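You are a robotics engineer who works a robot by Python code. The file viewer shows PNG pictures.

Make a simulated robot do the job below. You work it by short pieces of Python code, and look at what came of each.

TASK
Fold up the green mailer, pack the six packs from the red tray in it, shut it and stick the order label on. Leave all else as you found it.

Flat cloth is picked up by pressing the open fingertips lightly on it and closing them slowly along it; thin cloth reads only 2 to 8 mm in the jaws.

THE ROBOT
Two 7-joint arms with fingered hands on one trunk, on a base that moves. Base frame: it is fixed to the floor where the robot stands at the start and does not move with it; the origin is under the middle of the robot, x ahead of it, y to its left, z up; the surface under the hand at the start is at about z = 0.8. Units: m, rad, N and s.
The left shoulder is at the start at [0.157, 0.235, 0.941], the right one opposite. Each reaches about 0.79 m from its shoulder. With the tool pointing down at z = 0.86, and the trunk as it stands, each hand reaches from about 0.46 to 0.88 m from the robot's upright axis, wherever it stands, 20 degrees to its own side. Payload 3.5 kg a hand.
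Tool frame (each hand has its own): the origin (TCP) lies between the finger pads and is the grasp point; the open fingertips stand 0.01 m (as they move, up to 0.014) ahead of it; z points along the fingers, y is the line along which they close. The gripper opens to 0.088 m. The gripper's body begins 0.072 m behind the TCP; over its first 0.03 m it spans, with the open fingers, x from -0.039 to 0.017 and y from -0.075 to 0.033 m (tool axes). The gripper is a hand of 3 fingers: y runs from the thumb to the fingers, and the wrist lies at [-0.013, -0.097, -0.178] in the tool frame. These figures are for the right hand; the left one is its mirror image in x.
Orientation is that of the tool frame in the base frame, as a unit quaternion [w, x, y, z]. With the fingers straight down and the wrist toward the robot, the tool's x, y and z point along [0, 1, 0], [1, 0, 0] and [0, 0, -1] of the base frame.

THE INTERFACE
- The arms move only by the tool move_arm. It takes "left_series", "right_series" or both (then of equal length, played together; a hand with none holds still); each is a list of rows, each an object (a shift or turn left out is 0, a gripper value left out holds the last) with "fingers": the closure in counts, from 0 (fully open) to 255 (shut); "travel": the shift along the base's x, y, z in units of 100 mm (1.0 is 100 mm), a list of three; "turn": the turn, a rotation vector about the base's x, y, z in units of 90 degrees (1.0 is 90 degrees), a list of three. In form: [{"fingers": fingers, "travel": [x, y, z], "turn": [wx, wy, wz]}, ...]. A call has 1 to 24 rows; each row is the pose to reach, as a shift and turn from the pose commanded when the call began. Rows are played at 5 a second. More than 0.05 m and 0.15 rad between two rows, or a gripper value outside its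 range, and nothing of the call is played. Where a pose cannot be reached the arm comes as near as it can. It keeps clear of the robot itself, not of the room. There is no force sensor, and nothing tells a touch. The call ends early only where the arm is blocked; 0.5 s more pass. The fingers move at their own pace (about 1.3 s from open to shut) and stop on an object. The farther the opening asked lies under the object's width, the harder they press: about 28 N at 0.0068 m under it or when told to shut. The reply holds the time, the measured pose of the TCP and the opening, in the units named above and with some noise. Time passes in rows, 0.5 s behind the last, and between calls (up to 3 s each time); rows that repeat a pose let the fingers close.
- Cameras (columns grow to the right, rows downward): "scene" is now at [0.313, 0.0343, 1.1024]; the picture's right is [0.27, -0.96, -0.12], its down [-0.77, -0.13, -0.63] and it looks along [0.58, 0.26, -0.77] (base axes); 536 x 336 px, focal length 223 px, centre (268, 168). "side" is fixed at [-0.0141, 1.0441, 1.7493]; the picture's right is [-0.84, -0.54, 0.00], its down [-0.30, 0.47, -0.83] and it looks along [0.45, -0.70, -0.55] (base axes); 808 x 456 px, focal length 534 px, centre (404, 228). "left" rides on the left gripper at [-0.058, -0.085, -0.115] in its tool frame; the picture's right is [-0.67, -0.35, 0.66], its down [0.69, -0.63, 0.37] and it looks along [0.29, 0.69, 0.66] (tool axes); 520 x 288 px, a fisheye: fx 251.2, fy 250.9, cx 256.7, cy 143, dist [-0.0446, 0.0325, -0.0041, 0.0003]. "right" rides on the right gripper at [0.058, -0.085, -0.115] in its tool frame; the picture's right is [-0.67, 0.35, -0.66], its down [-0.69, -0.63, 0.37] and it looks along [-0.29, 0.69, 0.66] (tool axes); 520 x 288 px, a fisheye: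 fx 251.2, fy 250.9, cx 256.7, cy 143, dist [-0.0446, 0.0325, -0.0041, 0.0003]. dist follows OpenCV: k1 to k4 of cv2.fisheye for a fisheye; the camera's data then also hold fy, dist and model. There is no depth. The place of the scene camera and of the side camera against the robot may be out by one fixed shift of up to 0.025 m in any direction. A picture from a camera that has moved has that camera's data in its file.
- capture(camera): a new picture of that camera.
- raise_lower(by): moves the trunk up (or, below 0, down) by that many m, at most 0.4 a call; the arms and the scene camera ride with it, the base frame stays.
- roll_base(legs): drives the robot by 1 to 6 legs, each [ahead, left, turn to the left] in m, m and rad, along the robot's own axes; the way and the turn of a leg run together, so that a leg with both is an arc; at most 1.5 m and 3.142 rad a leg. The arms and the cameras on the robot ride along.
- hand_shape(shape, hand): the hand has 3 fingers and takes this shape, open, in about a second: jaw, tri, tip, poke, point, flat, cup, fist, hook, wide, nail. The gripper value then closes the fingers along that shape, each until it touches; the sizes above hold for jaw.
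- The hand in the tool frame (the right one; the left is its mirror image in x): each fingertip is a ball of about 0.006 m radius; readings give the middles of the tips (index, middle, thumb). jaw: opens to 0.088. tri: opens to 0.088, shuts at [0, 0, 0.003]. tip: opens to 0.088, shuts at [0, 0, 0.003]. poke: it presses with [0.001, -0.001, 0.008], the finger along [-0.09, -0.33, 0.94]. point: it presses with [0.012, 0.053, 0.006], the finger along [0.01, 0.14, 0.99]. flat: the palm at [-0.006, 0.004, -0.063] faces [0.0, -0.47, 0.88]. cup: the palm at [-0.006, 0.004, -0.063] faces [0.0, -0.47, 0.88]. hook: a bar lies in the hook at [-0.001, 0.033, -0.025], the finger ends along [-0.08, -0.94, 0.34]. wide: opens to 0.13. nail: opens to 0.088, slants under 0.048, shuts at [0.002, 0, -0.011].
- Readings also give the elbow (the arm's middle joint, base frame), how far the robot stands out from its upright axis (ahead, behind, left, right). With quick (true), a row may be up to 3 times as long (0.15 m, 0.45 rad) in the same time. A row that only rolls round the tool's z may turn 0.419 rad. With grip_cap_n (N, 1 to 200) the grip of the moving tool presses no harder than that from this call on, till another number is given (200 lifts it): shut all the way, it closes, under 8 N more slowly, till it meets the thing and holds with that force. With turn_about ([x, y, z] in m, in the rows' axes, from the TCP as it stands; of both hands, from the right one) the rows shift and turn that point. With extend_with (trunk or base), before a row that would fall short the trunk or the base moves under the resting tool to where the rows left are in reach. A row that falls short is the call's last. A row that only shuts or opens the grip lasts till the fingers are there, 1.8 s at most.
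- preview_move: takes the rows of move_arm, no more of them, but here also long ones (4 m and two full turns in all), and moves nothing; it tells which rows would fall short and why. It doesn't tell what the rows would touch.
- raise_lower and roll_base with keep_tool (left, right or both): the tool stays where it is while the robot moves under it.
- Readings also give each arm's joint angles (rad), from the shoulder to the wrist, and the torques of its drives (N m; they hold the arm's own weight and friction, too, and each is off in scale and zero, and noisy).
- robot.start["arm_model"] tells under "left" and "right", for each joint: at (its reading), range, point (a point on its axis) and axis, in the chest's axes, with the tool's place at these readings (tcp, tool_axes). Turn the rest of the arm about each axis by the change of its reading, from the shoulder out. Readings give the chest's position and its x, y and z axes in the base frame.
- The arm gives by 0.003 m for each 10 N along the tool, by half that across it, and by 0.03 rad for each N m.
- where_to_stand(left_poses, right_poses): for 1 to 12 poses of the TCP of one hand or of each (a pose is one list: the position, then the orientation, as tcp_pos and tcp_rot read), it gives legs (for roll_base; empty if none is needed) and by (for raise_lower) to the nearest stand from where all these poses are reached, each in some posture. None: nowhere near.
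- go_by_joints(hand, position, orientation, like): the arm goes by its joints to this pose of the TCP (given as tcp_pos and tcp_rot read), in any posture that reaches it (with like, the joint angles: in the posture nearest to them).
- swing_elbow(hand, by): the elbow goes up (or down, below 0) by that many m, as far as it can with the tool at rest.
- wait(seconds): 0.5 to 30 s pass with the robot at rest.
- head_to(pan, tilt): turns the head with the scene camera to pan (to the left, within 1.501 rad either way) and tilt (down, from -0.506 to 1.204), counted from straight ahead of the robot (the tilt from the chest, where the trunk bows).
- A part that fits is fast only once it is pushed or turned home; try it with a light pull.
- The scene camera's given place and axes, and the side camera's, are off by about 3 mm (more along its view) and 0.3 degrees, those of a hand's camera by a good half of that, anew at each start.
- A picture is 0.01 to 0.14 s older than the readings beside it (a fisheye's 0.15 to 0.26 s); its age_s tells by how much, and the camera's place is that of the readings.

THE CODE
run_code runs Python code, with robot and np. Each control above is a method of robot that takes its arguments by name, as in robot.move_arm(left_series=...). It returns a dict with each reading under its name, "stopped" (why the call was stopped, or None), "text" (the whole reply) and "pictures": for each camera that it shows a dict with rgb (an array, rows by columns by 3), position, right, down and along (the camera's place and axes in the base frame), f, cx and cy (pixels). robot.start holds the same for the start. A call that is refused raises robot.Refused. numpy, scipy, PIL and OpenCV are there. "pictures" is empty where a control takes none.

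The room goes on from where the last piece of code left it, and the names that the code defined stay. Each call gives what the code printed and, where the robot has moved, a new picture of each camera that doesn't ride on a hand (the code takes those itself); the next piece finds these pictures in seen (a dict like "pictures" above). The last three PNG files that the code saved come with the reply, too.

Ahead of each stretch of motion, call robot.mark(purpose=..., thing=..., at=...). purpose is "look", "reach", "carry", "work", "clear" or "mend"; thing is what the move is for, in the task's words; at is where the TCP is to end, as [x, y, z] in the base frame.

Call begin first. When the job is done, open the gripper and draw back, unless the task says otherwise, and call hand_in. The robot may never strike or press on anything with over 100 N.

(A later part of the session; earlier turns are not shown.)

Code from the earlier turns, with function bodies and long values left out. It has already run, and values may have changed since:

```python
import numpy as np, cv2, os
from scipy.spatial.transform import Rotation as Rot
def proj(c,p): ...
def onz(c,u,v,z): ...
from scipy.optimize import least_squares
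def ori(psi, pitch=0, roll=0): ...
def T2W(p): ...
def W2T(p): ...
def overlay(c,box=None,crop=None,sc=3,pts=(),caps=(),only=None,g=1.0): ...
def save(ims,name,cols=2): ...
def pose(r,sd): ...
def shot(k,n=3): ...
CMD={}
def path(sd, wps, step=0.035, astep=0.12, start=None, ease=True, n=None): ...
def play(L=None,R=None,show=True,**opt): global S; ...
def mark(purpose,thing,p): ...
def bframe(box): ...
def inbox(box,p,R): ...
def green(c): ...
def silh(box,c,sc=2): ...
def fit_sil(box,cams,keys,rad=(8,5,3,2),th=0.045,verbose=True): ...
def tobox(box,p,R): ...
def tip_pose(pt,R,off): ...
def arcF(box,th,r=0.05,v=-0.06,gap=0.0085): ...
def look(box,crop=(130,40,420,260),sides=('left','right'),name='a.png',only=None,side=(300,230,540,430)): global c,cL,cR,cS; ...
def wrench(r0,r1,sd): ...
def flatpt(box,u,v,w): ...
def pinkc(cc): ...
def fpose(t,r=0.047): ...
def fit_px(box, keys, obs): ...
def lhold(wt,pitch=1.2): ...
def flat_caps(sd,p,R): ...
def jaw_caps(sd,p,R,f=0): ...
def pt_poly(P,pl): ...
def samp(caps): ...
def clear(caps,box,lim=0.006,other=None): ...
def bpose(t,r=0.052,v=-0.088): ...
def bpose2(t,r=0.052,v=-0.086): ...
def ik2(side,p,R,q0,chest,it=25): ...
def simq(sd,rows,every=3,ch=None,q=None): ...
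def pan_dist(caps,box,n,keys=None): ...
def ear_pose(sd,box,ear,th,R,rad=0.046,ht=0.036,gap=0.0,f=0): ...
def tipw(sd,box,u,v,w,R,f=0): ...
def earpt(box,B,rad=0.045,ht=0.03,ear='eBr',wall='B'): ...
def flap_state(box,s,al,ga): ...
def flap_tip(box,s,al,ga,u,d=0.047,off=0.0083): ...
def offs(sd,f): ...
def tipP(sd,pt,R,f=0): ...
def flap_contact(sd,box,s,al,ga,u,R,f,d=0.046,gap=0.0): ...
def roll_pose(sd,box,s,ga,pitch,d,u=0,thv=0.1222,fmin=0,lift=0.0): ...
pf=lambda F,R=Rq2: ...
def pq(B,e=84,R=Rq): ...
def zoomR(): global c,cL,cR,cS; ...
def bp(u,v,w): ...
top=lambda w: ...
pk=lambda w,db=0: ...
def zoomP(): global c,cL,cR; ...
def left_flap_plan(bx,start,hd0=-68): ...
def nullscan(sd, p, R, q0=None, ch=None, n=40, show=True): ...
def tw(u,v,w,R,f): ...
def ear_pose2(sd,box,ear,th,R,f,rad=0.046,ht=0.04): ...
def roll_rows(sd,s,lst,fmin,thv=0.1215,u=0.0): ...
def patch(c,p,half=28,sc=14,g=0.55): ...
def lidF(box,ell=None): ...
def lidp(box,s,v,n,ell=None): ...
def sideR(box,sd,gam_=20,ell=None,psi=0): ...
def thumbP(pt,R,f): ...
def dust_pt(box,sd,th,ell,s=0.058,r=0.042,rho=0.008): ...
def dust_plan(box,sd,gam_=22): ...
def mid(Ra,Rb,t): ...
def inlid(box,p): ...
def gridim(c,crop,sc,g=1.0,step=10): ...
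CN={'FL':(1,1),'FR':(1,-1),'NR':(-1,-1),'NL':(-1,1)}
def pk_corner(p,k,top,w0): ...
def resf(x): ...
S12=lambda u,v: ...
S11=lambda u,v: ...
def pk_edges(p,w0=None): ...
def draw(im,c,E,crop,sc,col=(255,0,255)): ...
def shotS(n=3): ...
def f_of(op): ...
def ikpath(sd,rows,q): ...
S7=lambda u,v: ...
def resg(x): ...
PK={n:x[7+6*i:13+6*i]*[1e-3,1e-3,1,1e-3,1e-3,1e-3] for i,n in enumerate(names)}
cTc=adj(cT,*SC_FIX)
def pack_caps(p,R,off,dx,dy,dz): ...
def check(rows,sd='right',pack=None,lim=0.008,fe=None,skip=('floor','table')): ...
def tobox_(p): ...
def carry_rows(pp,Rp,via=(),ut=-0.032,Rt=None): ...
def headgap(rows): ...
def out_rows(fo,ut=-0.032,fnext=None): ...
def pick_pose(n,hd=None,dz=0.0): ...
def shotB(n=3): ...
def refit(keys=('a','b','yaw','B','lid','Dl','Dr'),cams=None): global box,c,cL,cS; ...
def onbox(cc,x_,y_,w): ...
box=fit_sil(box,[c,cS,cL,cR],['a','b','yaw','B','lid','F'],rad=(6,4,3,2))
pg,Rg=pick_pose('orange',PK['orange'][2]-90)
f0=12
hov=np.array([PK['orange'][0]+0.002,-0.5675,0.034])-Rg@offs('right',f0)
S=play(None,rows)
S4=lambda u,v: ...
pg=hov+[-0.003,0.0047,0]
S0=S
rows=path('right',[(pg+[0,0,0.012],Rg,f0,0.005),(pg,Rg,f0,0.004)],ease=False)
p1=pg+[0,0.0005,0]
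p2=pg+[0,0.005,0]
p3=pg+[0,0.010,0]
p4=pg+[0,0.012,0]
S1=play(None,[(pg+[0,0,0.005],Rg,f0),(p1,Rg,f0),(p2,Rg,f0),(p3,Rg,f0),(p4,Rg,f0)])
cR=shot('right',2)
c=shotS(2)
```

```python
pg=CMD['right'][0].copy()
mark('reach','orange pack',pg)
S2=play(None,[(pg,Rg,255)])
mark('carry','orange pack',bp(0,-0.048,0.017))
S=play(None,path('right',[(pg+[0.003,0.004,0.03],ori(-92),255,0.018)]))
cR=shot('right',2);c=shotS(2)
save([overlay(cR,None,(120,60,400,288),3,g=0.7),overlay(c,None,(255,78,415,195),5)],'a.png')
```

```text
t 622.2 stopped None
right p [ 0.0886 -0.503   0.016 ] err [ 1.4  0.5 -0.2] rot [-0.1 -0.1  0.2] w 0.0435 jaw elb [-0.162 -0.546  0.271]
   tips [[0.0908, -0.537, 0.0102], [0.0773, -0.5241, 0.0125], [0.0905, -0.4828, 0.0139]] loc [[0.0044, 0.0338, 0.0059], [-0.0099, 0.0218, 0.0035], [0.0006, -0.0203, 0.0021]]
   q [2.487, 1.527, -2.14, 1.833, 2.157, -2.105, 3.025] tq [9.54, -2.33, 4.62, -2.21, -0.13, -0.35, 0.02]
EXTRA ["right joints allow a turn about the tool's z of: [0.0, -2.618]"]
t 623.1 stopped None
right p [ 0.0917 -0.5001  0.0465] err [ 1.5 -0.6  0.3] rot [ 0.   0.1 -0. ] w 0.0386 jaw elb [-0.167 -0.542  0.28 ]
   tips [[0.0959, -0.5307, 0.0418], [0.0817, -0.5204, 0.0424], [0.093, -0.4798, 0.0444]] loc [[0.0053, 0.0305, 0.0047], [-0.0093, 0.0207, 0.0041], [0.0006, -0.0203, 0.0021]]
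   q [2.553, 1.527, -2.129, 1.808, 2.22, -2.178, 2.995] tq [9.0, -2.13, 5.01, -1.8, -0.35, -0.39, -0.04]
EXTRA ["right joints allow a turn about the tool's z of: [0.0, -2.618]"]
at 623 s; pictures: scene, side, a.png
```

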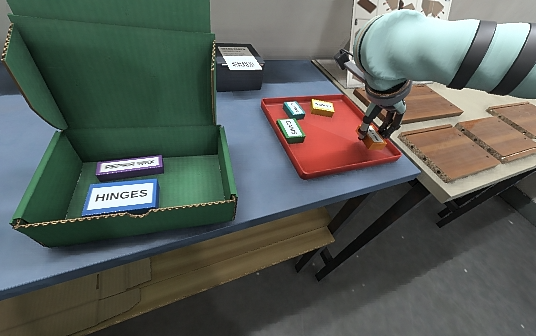

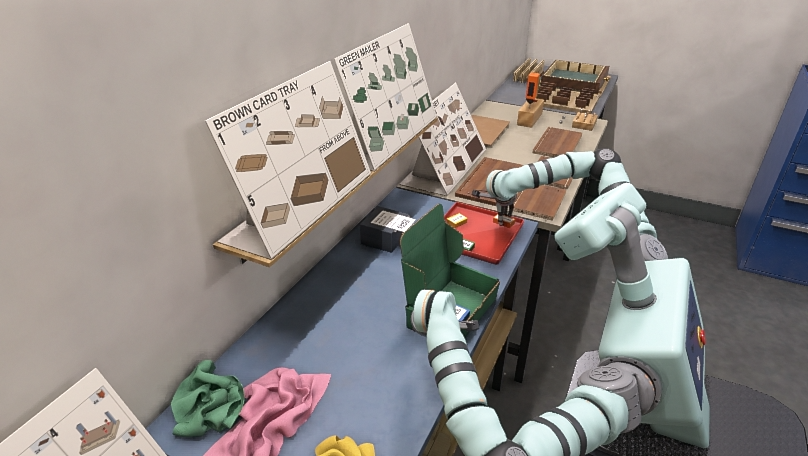

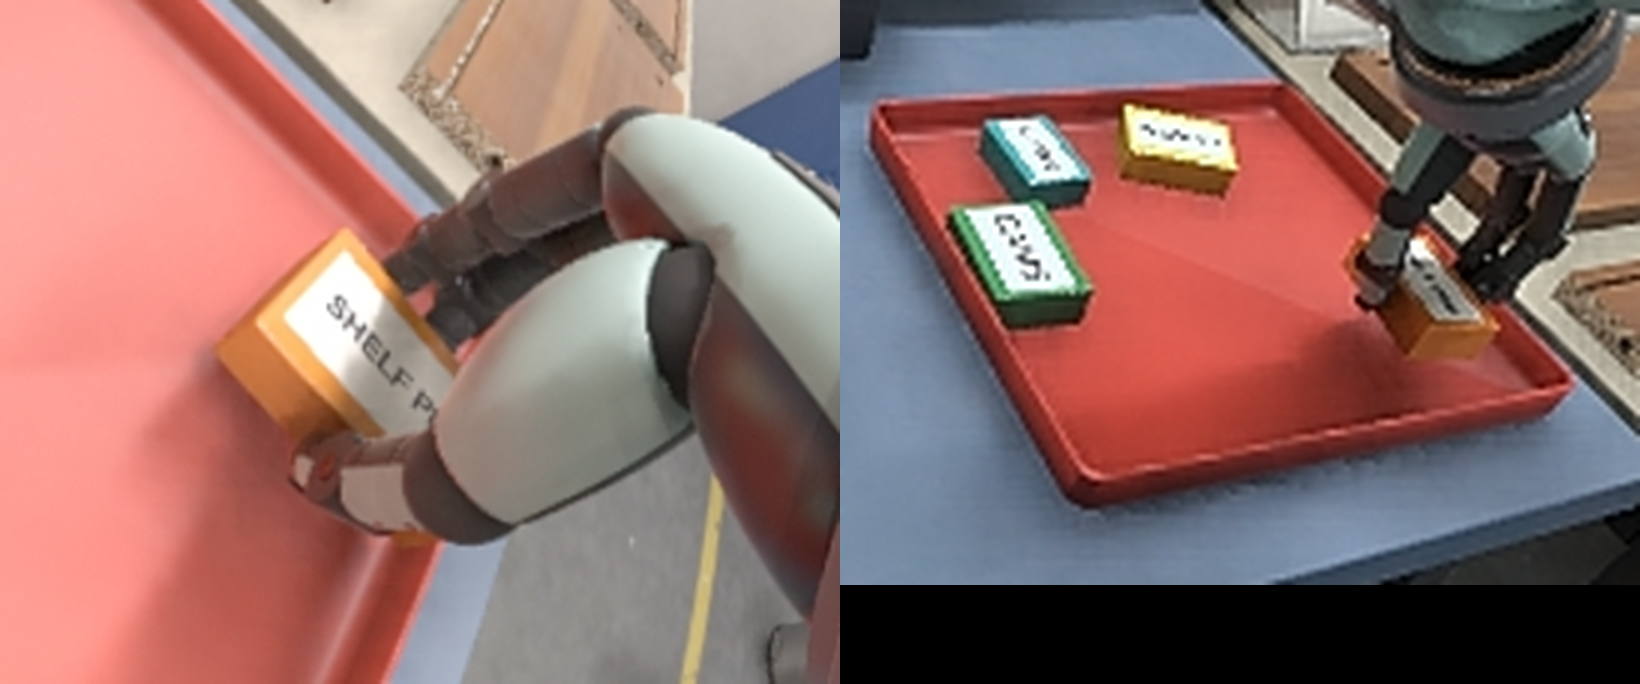

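```python
cR=shot('right',3);c=shotS(3)
save([gridim(cR,(180,110,320,260),6,g=0.7),gridim(c,(345,105,405,165),14,g=0.7)],'a.png')
```

```text
at 623 s; pictures: a.png
```

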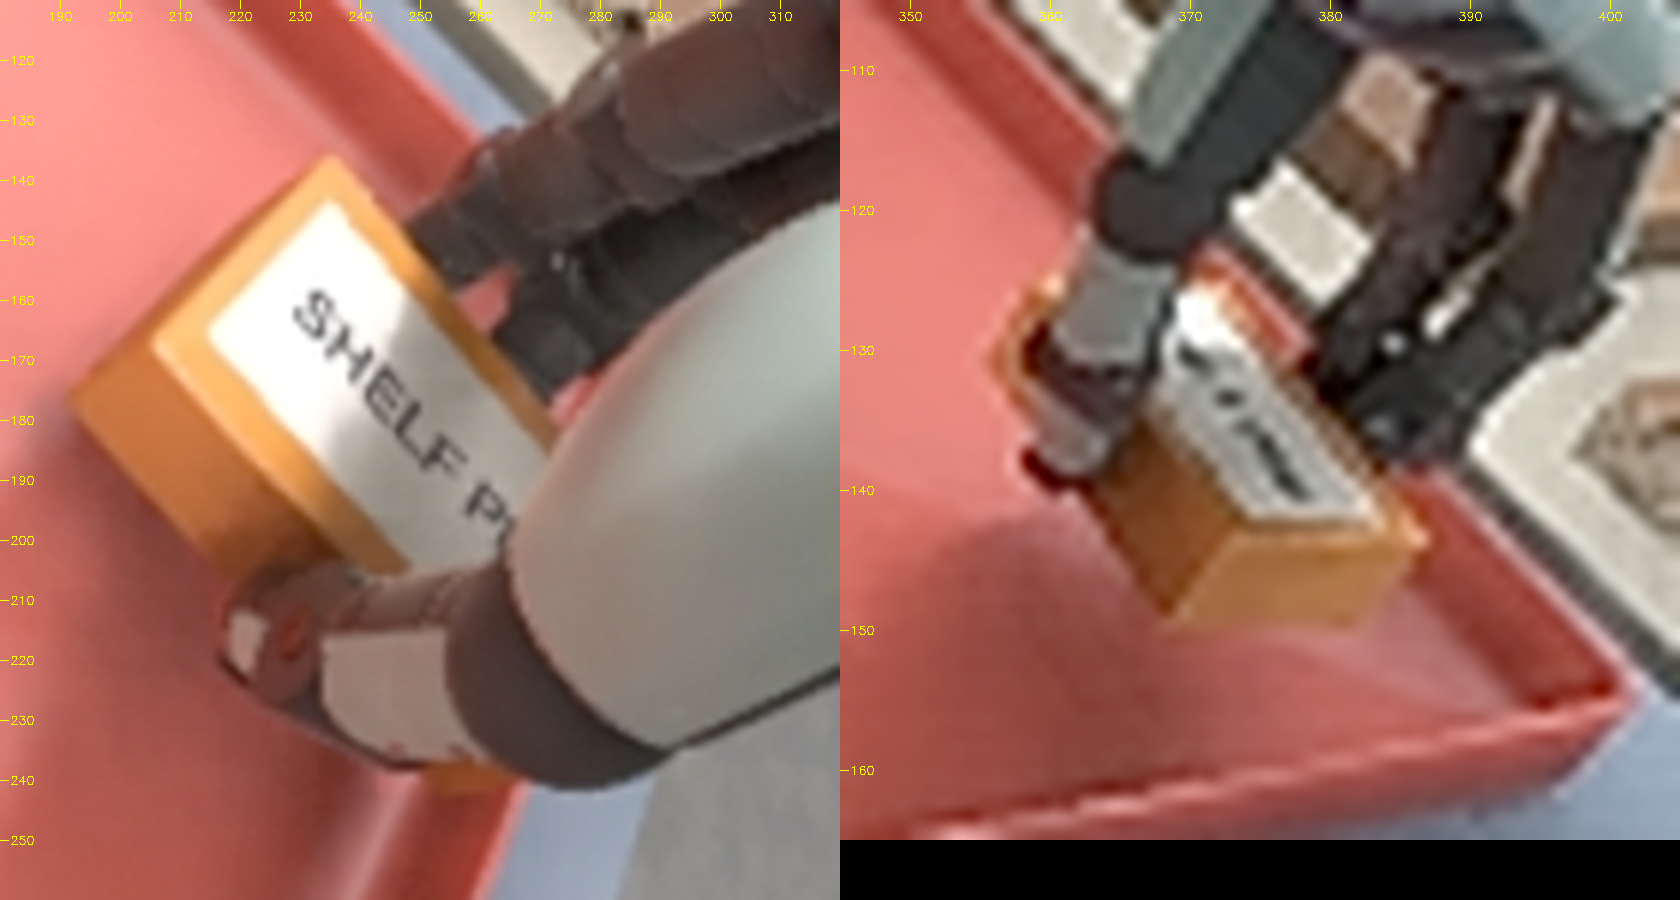

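```python
def fit_held(n,obs,p0):
    L_,W_,H_=PK[n][3:6]
    def cor(x,k,t):
        sx,sy=CN[k];return x[:3]+Rot.from_euler('xyz',x[3:6],degrees=True).as_matrix()@np.array([sx*L_/2,sy*W_/2,(t-0.5)*H_])
    f=lambda x:np.concatenate([proj(cc,T2W(cor(x,k,t)))-[u,v] for cc,k,t,u,v in obs])
    so=least_squares(f,np.array(p0,float),x_scale=[1e-3]*3+[1]*3);print(np.round(so.x,4),np.round(so.fun,1));return so.x
xo=fit_held('orange',[(cR,'FR',1,180+330/6,110+153/6),(cR,'FL',1,180+148/6,110+343/6),(cR,'FL',0,180+70/6,110+400/6),(c,'NL',1,345+385/14,105+535/14),(c,'NR',1,345+588/14,105+540/14),(c,'NL',0,345+328/14,105+620/14),(c,'NR',0,345+520/14,105+628/14)],[0.088,-0.5,0.042,0,0,0])
pc,Rc=pose(S,'right');off=Rc.T@(xo[:3]-pc);print(np.round(off,4))
```

```text
[  0.0883  -0.5016   0.042    2.2341   3.2671 -10.1041] [ 0.4  0.   0.1 -0.4 -0.7  0.4  0.4  0.   0.2 -0.1 -0.1  0.5  0.2 -0. ]
[-0.0033  0.0017  0.0045]
at 623 s; pictures: none, as the robot has not moved
```

```python
Rp=ori(box['yaw']+8,0)
pp=bp(-0.002,-0.049,0)-Rp@off;pp[2]=0.0178
u,v,w=tobox_(pp);Rt=ori(box['yaw']+6,-2);ut=-0.04
rows=path('right',[(np.array([0.085,-0.45,0.085]),ori(-75),255),(np.array([0.05,-0.34,0.1]),ori(-35,-1),255),(bp(ut,-0.15,0.102),Rt,255),(bp(ut+0.012,v-0.02,0.1),Rt,255),(bp(u-0.006,v,0.07),Rp,255),(pp+[0,0,0.014],Rp,255,0.025),(pp,Rp,255,0.009)],step=0.04)
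print(len(rows),headgap(rows));check(rows,pack=(off,0.062,0.04,0.018),fe=150)
mark('carry','orange pack',pp)
S=play(None,rows)
cR=shot('right',2);cL=shot('left',2)
save([overlay(cR,None,None,1.8),overlay(cL,None,(200,0,450,130),3.5)],'a.png')
```

```text
21 0.063
t 628.0 stopped None
right p [ 0.084  -0.1254  0.0169] err [ 1.7 -0.3 -0.9] rot [-0.  -0.2  0. ] w 0.0377 jaw elb [-0.056 -0.415  0.28 ]
   tips [[0.1134, -0.1205, 0.0125], [0.1053, -0.1335, 0.0133], [0.0629, -0.1265, 0.0145]] loc [[0.0047, 0.0294, 0.0045], [-0.0083, 0.0212, 0.0037], [-0.0009, -0.0212, 0.0023]]
   q [2.367, 0.969, -1.677, 2.105, 1.676, -1.548, 2.189] tq [11.75, 2.97, 4.71, -2.08, -0.3, -0.3, 0.05]
EXTRA ["right joints allow a turn about the tool's z of: [1.396, -2.443]"]
at 628 s; pictures: scene, side, a.png
```

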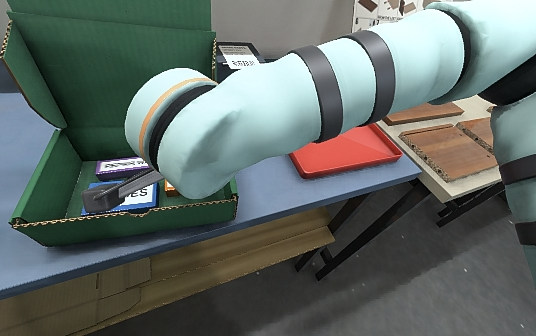

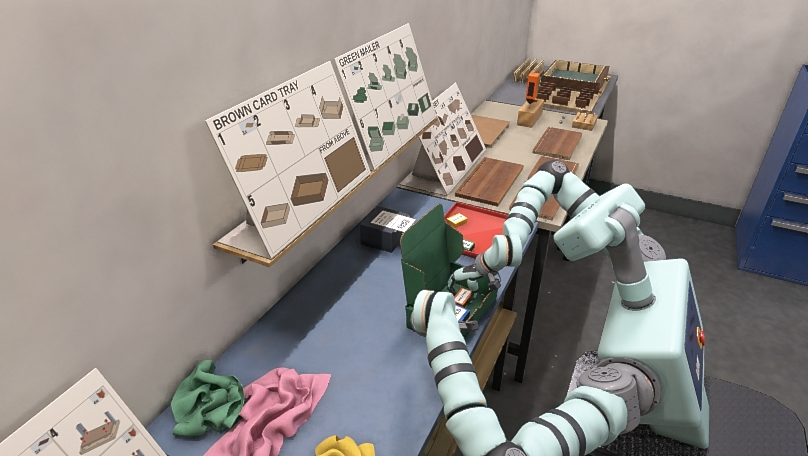

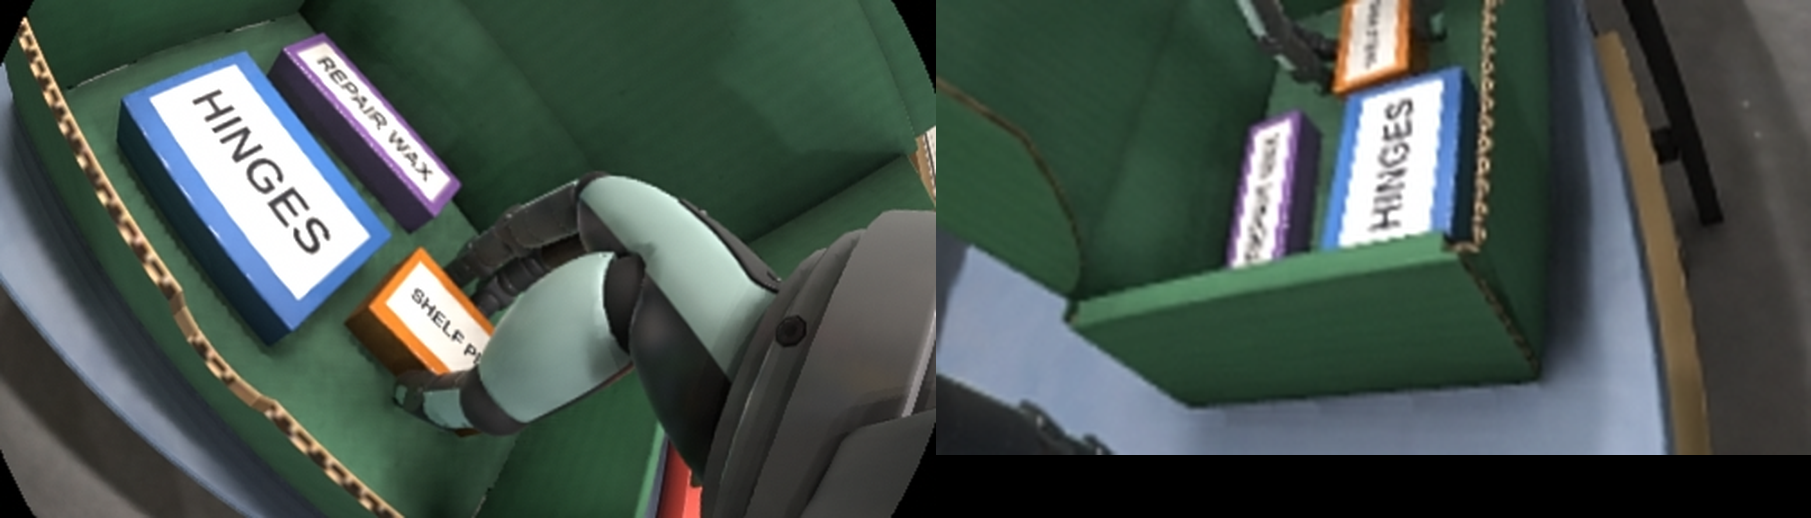

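```python
fo=105
mark('clear','orange pack',pp+[0,0,0.08])
S=play(None,[(pp,Rp,fo)],show=False)
for k in ('green','teal','yellow'): PK[k][1]-=0.0015
pg,Rg=pick_pose('green',dz=0.0005);f0=22
u,v,w=tobox_(pp)
rows=path('right',[(bp(u-0.001,v,w+0.022),Rp,fo,0.018),(bp(u-0.01,v-0.004,0.07),Rp,fo),(bp(-0.036,v-0.035,0.097),Rt,fo),(bp(-0.042,-0.15,0.097),Rt,fo),(np.array([0.10,-0.31,0.09]),ori(-3),60),(pg+[-0.004,0.002,0.04],Rg,f0),(pg+[0,0,0.012],Rg,f0,0.025),(pg,Rg,f0,0.01)],step=0.042)
print(len(rows),headgap(rows));check(rows)
mark('reach','green pack',pg)
S=play(None,rows)
refit();cR=shot('right',2)
E=sum([pk_edges(PK[k]) for k in ('green','teal','yellow')],[])
save([draw(overlay(cR,None,None,1.8),cR,E,(0,0),1.8),gridim(c,(50,130,250,250),5,g=0.7)],'a.png')
```

```text
14 0.06
t 633.4 stopped None
right p [ 0.1725 -0.3568  0.0145] err [ 1.5 -1.2 -1.8] rot [-0.2  0.  -0.2] w 0.0801 jaw elb [-0.146 -0.547  0.239]
   tips [[0.219, -0.3549, 0.0115], [0.2172, -0.3697, 0.011], [0.1257, -0.3536, 0.0127]] loc [[0.0049, 0.0462, 0.003], [-0.01, 0.0454, 0.0035], [0.0002, -0.0469, 0.0018]]
   q [2.168, 1.511, -1.677, 1.909, 1.599, -1.213, 1.41] tq [10.38, 1.02, 5.39, -2.13, -0.18, -0.05, 0.08]
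EXTRA ["right joints allow a turn about the tool's z of: [1.745, -1.92]"]
{'a': 0.092, 'b': -0.0794, 'yaw': -7.266, 'B': 84.535, 'lid': -1.3915, 'Dl': 101.5073, 'Dr': 103.259} 539 med 0.53
at 633 s; pictures: scene, side, a.png
```

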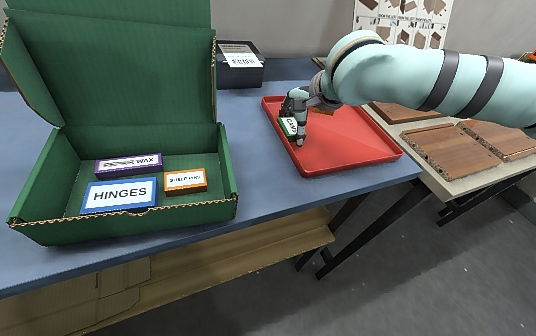

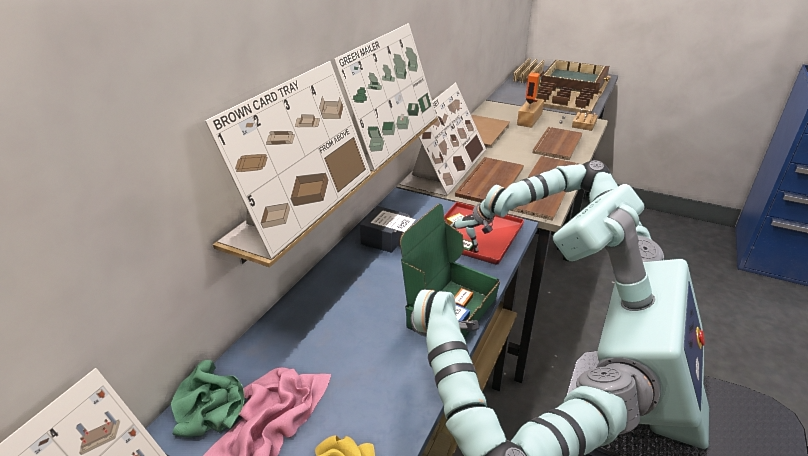

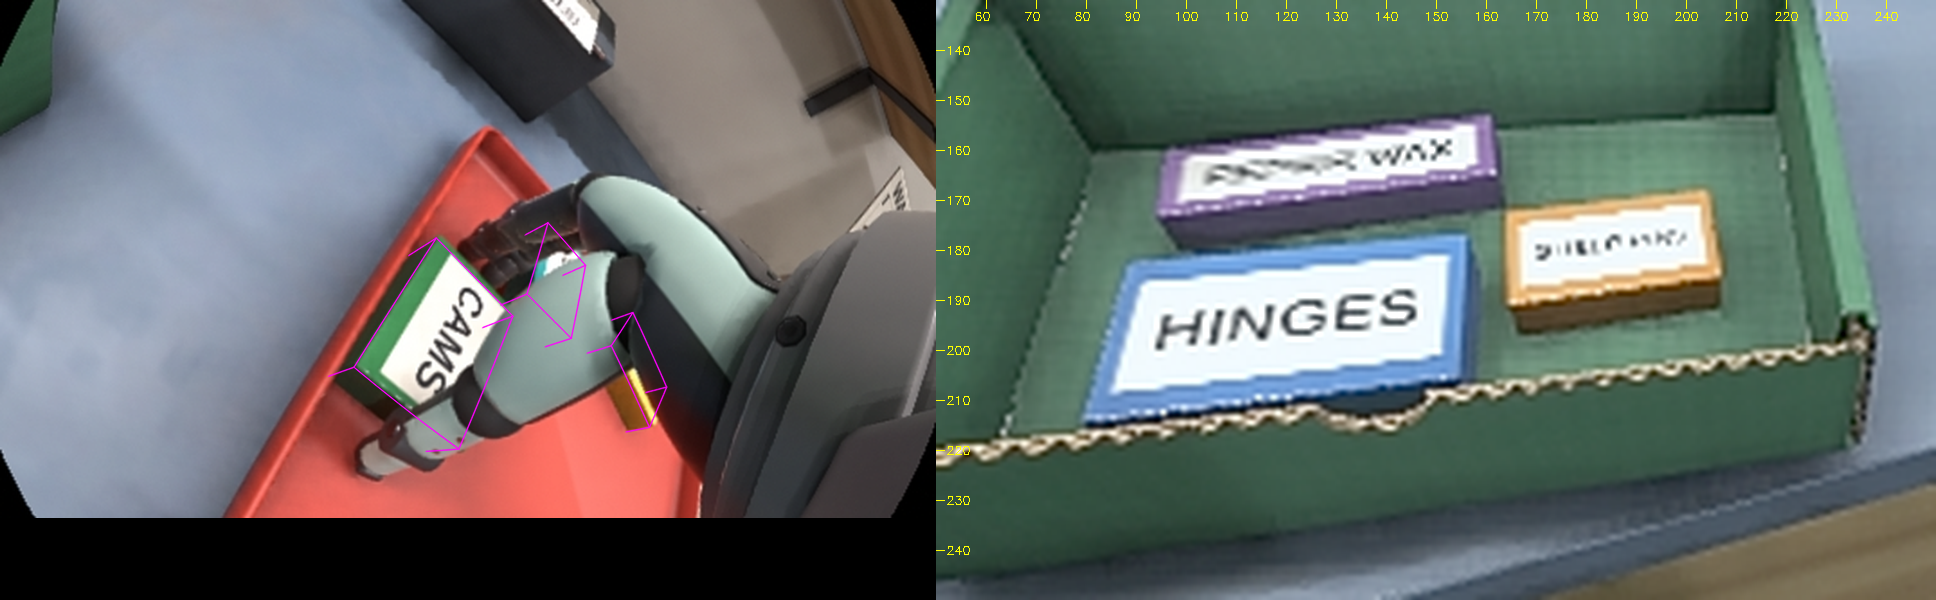

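```python
for nm,p,hh in (('blueFL',(1128,262),0.0235),('blueFR',(1470,235),0.0235),('blueNR',(1477,380),0.0235),('blueNL',(1083,422),0.0235),('orFL',(1505,212),0.021),('orFR',(1710,190),0.021),('orNR',(1722,280),0.021),('orNL',(1508,307),0.021)): print(nm,onbox(c,50+(p[0]-936)/5,130+p[1]/5,hh))
pg=pg+[0,0,0.001]
S2=play(None,[(pg,Rg,22),(pg,Rg,255)])
mark('carry','green pack',bp(-0.008,0.054,0.036))
S=play(None,path('right',[(pg+[-0.003,-0.001,0.035],Rg,255,0.02)]))
cR=shot('right',2);c2_=shotS(2)
save([gridim(cR,(170,100,330,270),5,g=0.7),gridim(c2_,(265,80,345,160),10,g=0.7)],'a.png')
```

```text
blueFL [0.0074 0.0766 0.0235]
blueFR [ 0.0064 -0.0092  0.0235]
blueNR [-0.0442 -0.0132  0.0235]
blueNL [-0.0424  0.0763  0.0235]
orFL [ 0.0162 -0.0181  0.021 ]
orFR [ 0.0183 -0.079   0.021 ]
orNR [-0.0178 -0.0797  0.021 ]
orNL [-0.0194 -0.0199  0.021 ]
t 635.4 stopped None
right p [ 0.1714 -0.3566  0.0156] err [ 0.3 -1.  -1.7] rot [-0.2  0.  -0.2] w 0.0555 jaw elb [-0.146 -0.547  0.239]
   tips [[0.2055, -0.3535, 0.012], [0.2048, -0.3675, 0.0133], [0.1375, -0.3545, 0.0123]] loc [[0.0053, 0.0339, 0.0036], [-0.0088, 0.0341, 0.0023], [-0.0001, -0.0339, 0.0033]]
   q [2.171, 1.513, -1.676, 1.913, 1.602, -1.218, 1.412] tq [10.39, 1.44, 5.27, -1.84, -0.14, 0.08, 0.0]
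EXTRA ["right joints allow a turn about the tool's z of: [1.745, -1.92]"]
t 636.3 stopped None
right p [ 0.1698 -0.3581  0.0523] err [ 1.7 -1.5 -0. ] rot [-0.2  0.  -0.2] w 0.0554 jaw elb [-0.15  -0.546  0.247]
   tips [[0.2039, -0.355, 0.0487], [0.2032, -0.3691, 0.05], [0.1359, -0.356, 0.049]] loc [[0.0053, 0.0339, 0.0036], [-0.0088, 0.0341, 0.0023], [-0.0001, -0.0339, 0.0033]]
   q [2.232, 1.532, -1.641, 1.894, 1.712, -1.3, 1.374] tq [10.45, 0.55, 5.7, -1.43, -0.22, -0.05, 0.08]
EXTRA ["right joints allow a turn about the tool's z of: [1.745, -1.745]"]
at 636 s; pictures: scene, side, a.png
```

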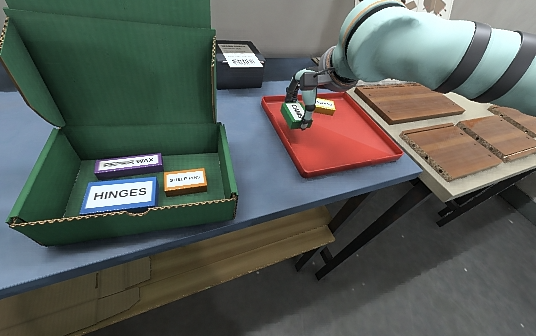

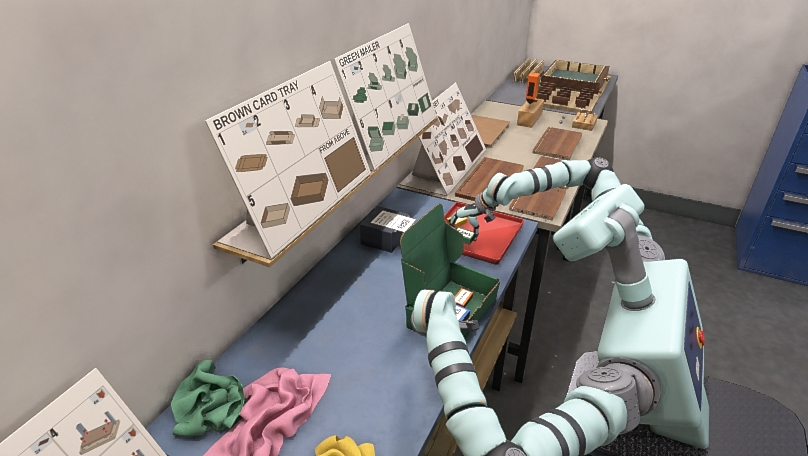

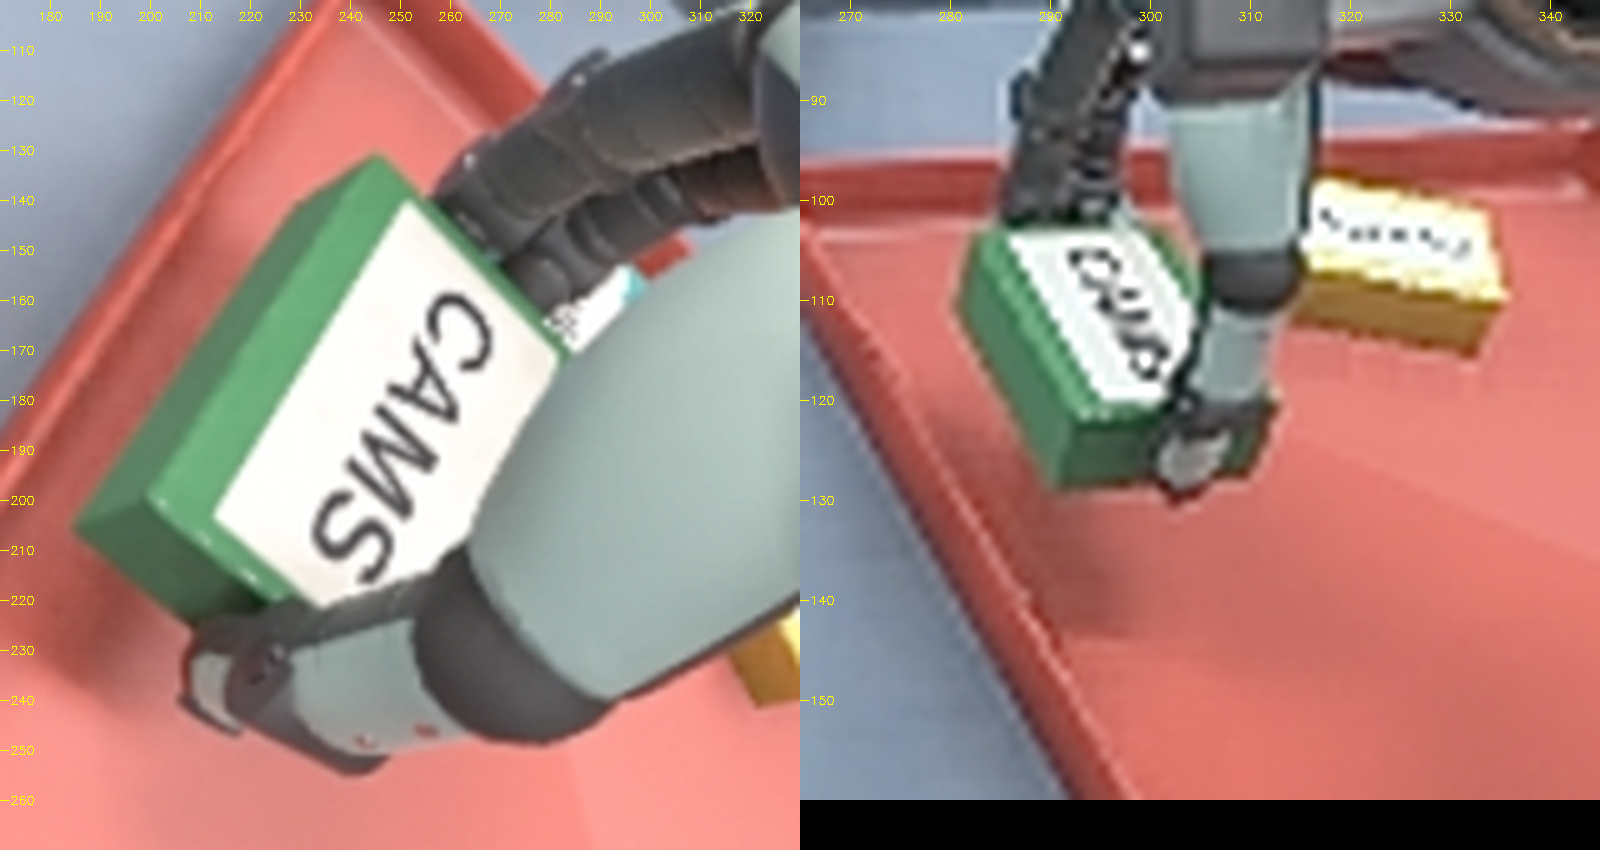

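```python
off=np.array([0.002,0.0,0.004]);Rp=ori(box['yaw'],0)
pp=bp(-0.011,0.054,0)-Rp@off;pp[2]=0.0372
u,v,w=tobox_(pp);Rt=ori(box['yaw']+4,-2);ut=-0.045
rows=path('right',[(np.array([0.095,-0.315,0.095]),ori(-3,-1),255),(bp(ut,-0.15,0.102),Rt,255),(bp(ut+0.008,-0.04,0.102),Rt,255),(bp(u-0.008,v-0.008,0.085),Rp,255),(pp+[0,0,0.014],Rp,255,0.025),(pp,Rp,255,0.009)],step=0.04)
print(len(rows),headgap(rows));check(rows,pack=(off,0.044,0.06,0.018),fe=90)
mark('carry','green pack',pp)
S=play(None,rows)
cR=shot('right',2);cL=shot('left',2)
save([overlay(cR,None,None,1.8),overlay(cL,None,(200,0,450,130),3.5)],'a.png')
```

```text
15 0.046
t 640.2 stopped None
right p [ 0.0885 -0.026   0.0364] err [ 0.9  0.4 -0.8] rot [-0.2  0.   0. ] w 0.0556 jaw elb [-0.049 -0.3    0.301]
   tips [[0.1228, -0.0257, 0.0325], [0.1212, -0.0391, 0.0341], [0.055, -0.0213, 0.0335]] loc [[0.0047, 0.034, 0.0039], [-0.0088, 0.0341, 0.0023], [0.0005, -0.0338, 0.0029]]
   q [2.498, 0.607, -1.707, 1.778, 1.885, -1.621, 2.339] tq [11.27, 5.29, 3.97, -2.13, -0.25, -0.33, -0.02]
EXTRA ["right joints allow a turn about the tool's z of: [1.047, -2.618]"]
at 640 s; pictures: scene, side, a.png
```

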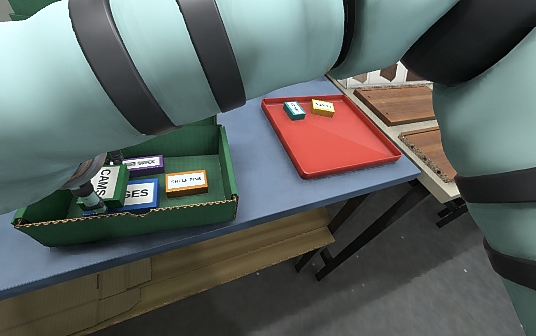

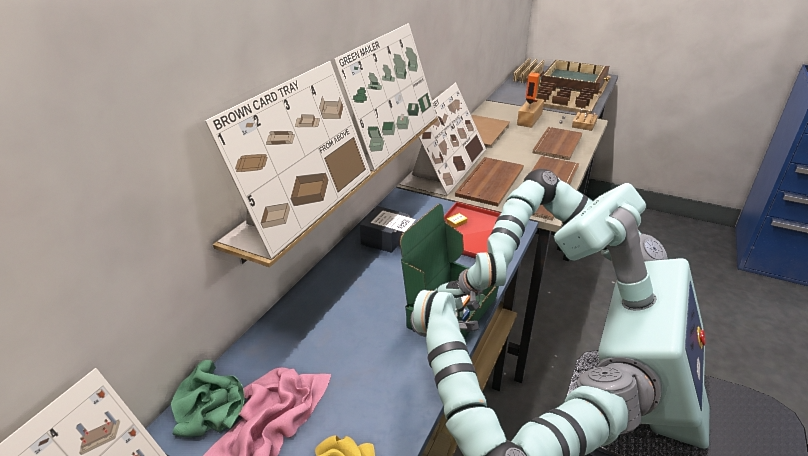

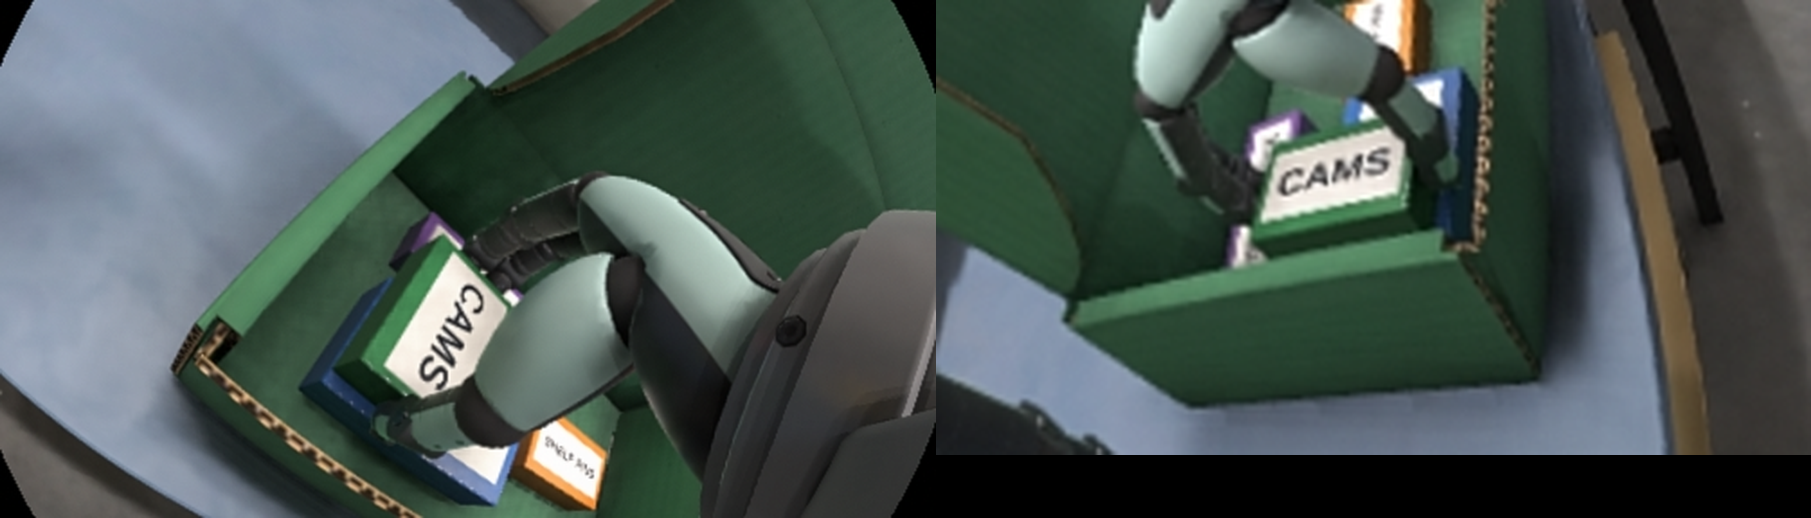

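```python
fo=48
mark('clear','green pack',pp+[0,0,0.06])
S=play(None,[(pp,Rp,fo)],show=False)
pg,Rg=pick_pose('yellow',dz=0.001);f0=55;pg=pg-0.008*Rg[:,0]-0.0095*Rg[:,1]
u,v,w=tobox_(pp)
rows=path('right',[(bp(u-0.001,v,w+0.022),Rp,fo,0.018),(bp(u-0.016,v-0.02,0.088),Rp,fo),(bp(-0.042,-0.05,0.097),Rt,fo),(bp(-0.05,-0.15,0.097),Rt,fo),(np.array([0.11,-0.35,0.09]),ori(-12),f0),(pg+[-0.008,0.006,0.04],Rg,f0),(pg+[0,0,0.012],Rg,f0,0.025),(pg,Rg,f0,0.01)],step=0.042)
print(len(rows),headgap(rows));check(rows)
mark('reach','yellow pack',pg)
S=play(None,rows)
refit();cR=shot('right',2)
E=sum([pk_edges(PK[k]) for k in ('teal','yellow')],[])
save([draw(overlay(cR,None,None,1.8),cR,E,(0,0),1.8),gridim(c,(50,130,250,250),5,g=0.7)],'a.png')
```

```text
20 0.043
t 646.2 stopped None
right p [ 0.2293 -0.4866  0.0162] err [ 0.9  0.  -0.6] rot [ 0.4  0.1 -0. ] w 0.0698 jaw elb [-0.142 -0.546  0.229]
   tips [[0.2672, -0.5, 0.0135], [0.262, -0.5125, 0.0124], [0.1918, -0.4673, 0.0137]] loc [[0.0047, 0.0399, 0.0026], [-0.0088, 0.0408, 0.0036], [0.0007, -0.0421, 0.0027]]
   q [2.1, 1.482, -1.707, 1.503, 1.648, -1.236, 1.408] tq [10.91, 2.63, 5.2, -1.89, -0.17, -0.01, 0.02]
EXTRA ["right joints allow a turn about the tool's z of: [1.571, -1.571]"]
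{'a': 0.0921, 'b': -0.0799, 'yaw': -7.4493, 'B': 85.2614, 'lid': -2.5254, 'Dl': 100.896, 'Dr': 102.827} 550 med 0.33
at 646 s; pictures: scene, side, a.png
```

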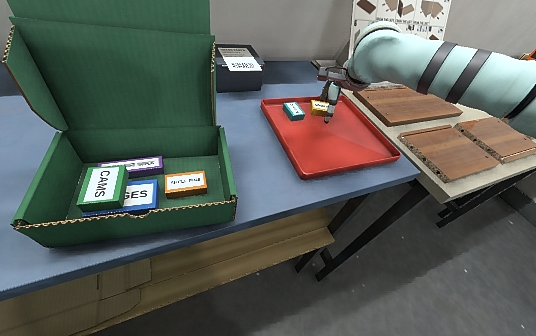

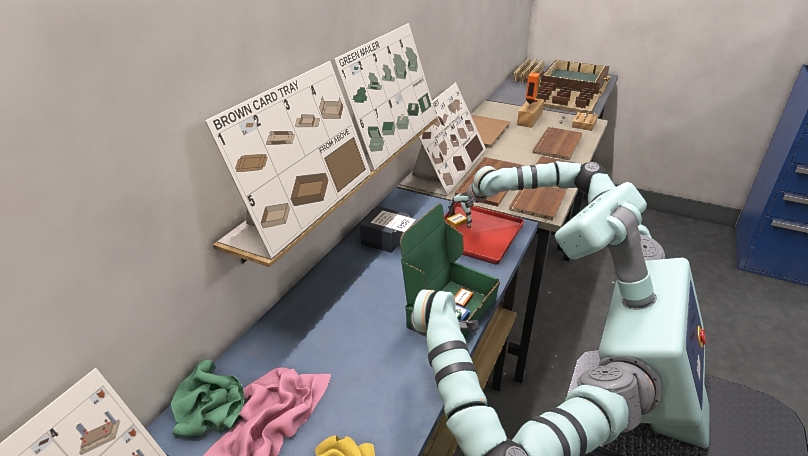

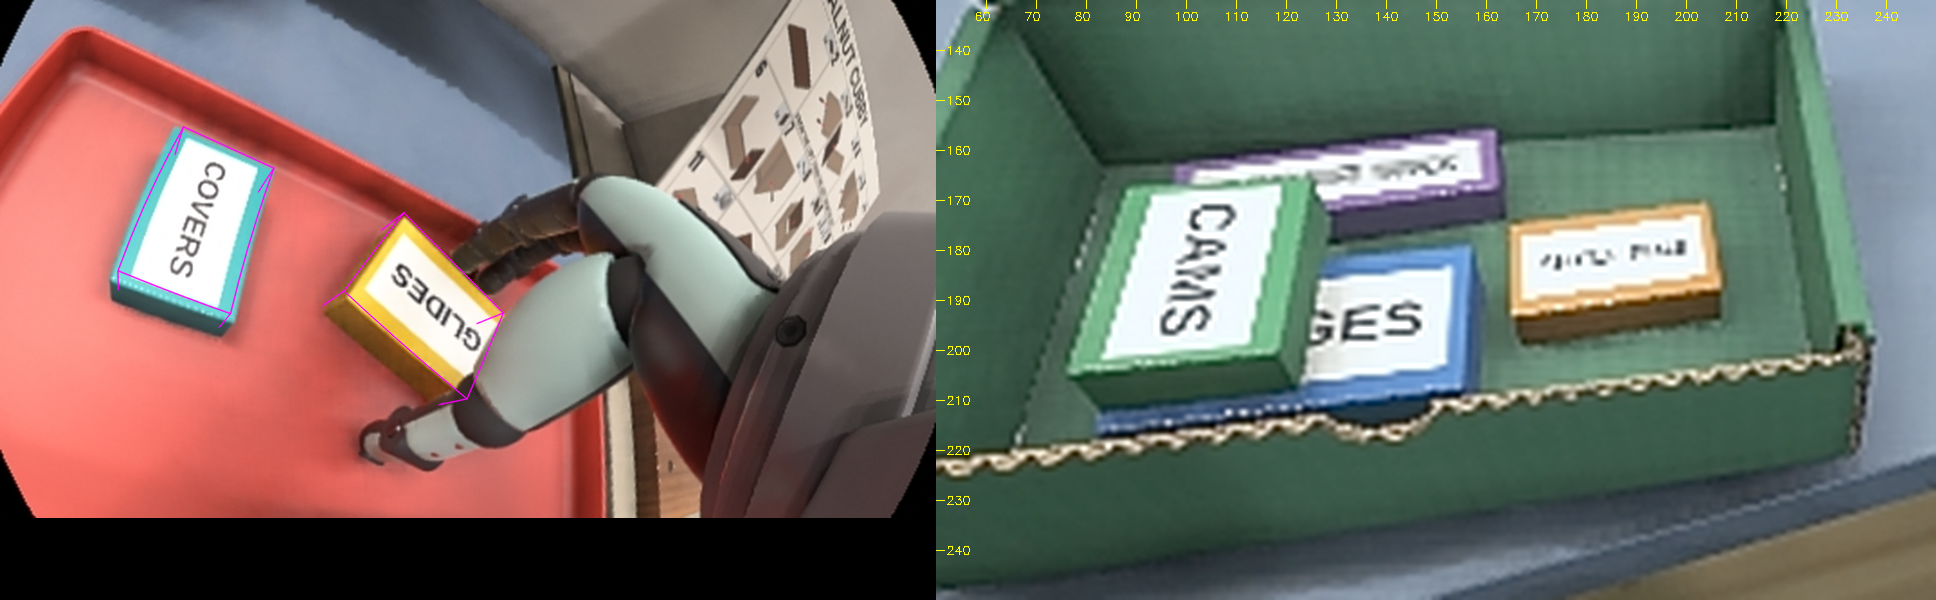

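```python
cY=cR
for nm,p,hh in (('FL',(176,126),0.019),('FR',(274,168),0.019),('NR',(236,322),0.019),('NL',(110,279),0.019),('rim in',(200,98),0.02),('rim in2',(330,160),0.02),('junction',(200,125),0.003)): print(nm,np.round(W2T(onz(cY,p[0]/1.8,p[1]/1.8,0.8+hh)),4))
for nm,p,hh in (('grFR',(1313,177),0.041),('grNR',(1288,360),0.041),('grFL',(1127,186),0.041),('grNL',(1068,376),0.041)): print(nm,onbox(c,50+(p[0]-936)/5,130+p[1]/5,hh))
S2=play(None,[(pg,Rg,255)])
mark('carry','yellow pack',bp(-0.014,0.0,0.037))
S=play(None,path('right',[(pg+[-0.006,0.003,0.035],Rg,255,0.02)]))
cR=shot('right',2);c2_=shotS(2)
save([gridim(cR,(160,100,330,270),5,g=0.7),gridim(c2_,(285,60,365,140),10,g=0.7)],'a.png')
```

```text
FL [ 0.2649 -0.3824  0.019 ]
FR [ 0.2655 -0.4176  0.019 ]
NR [ 0.2143 -0.419   0.019 ]
NL [ 0.2136 -0.3829  0.019 ]
rim in [ 0.2782 -0.385   0.02  ]
rim in2 [ 0.2777 -0.4351  0.02  ]
junction [ 0.2818 -0.388   0.003 ]
grFR [0.0235 0.0313 0.041 ]
grNR [-0.0393  0.0293  0.041 ]
grFL [0.025  0.0771 0.041 ]
grNL [-0.0368  0.0768  0.041 ]
t 648.1 stopped None
right p [ 0.2292 -0.4866  0.016 ] err [ 0.8  0.  -0.8] rot [ 0.2  0.1 -0. ] w 0.0345 jaw elb [-0.142 -0.546  0.229]
   tips [[0.2503, -0.4908, 0.0126], [0.2438, -0.5046, 0.0129], [0.2055, -0.4744, 0.0129]] loc [[0.0055, 0.0208, 0.0033], [-0.0097, 0.0211, 0.003], [0.0005, -0.0266, 0.0032]]
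   q [2.1, 1.482, -1.707, 1.503, 1.648, -1.236, 1.408] tq [10.87, 2.75, 5.39, -1.75, -0.19, 0.0, 0.05]
EXTRA ["right joints allow a turn about the tool's z of: [1.571, -1.571]"]
t 649.0 stopped None
right p [ 0.2239 -0.4851  0.0514] err [ 1.5 -1.5 -0.4] rot [ 0.4  0.1 -0. ] w 0.0325 jaw elb [-0.145 -0.547  0.241]
   tips [[0.2446, -0.4888, 0.0487], [0.2389, -0.5029, 0.048], [0.2003, -0.4728, 0.0483]] loc [[0.0058, 0.0202, 0.0027], [-0.0094, 0.0213, 0.0033], [0.0005, -0.0266, 0.0032]]
   q [2.157, 1.504, -1.676, 1.508, 1.714, -1.332, 1.398] tq [11.0, 1.3, 5.08, -2.08, -0.13, -0.07, -0.03]
EXTRA ["right joints allow a turn about the tool's z of: [1.571, -1.571]"]
at 649 s; pictures: scene, side, a.png
```

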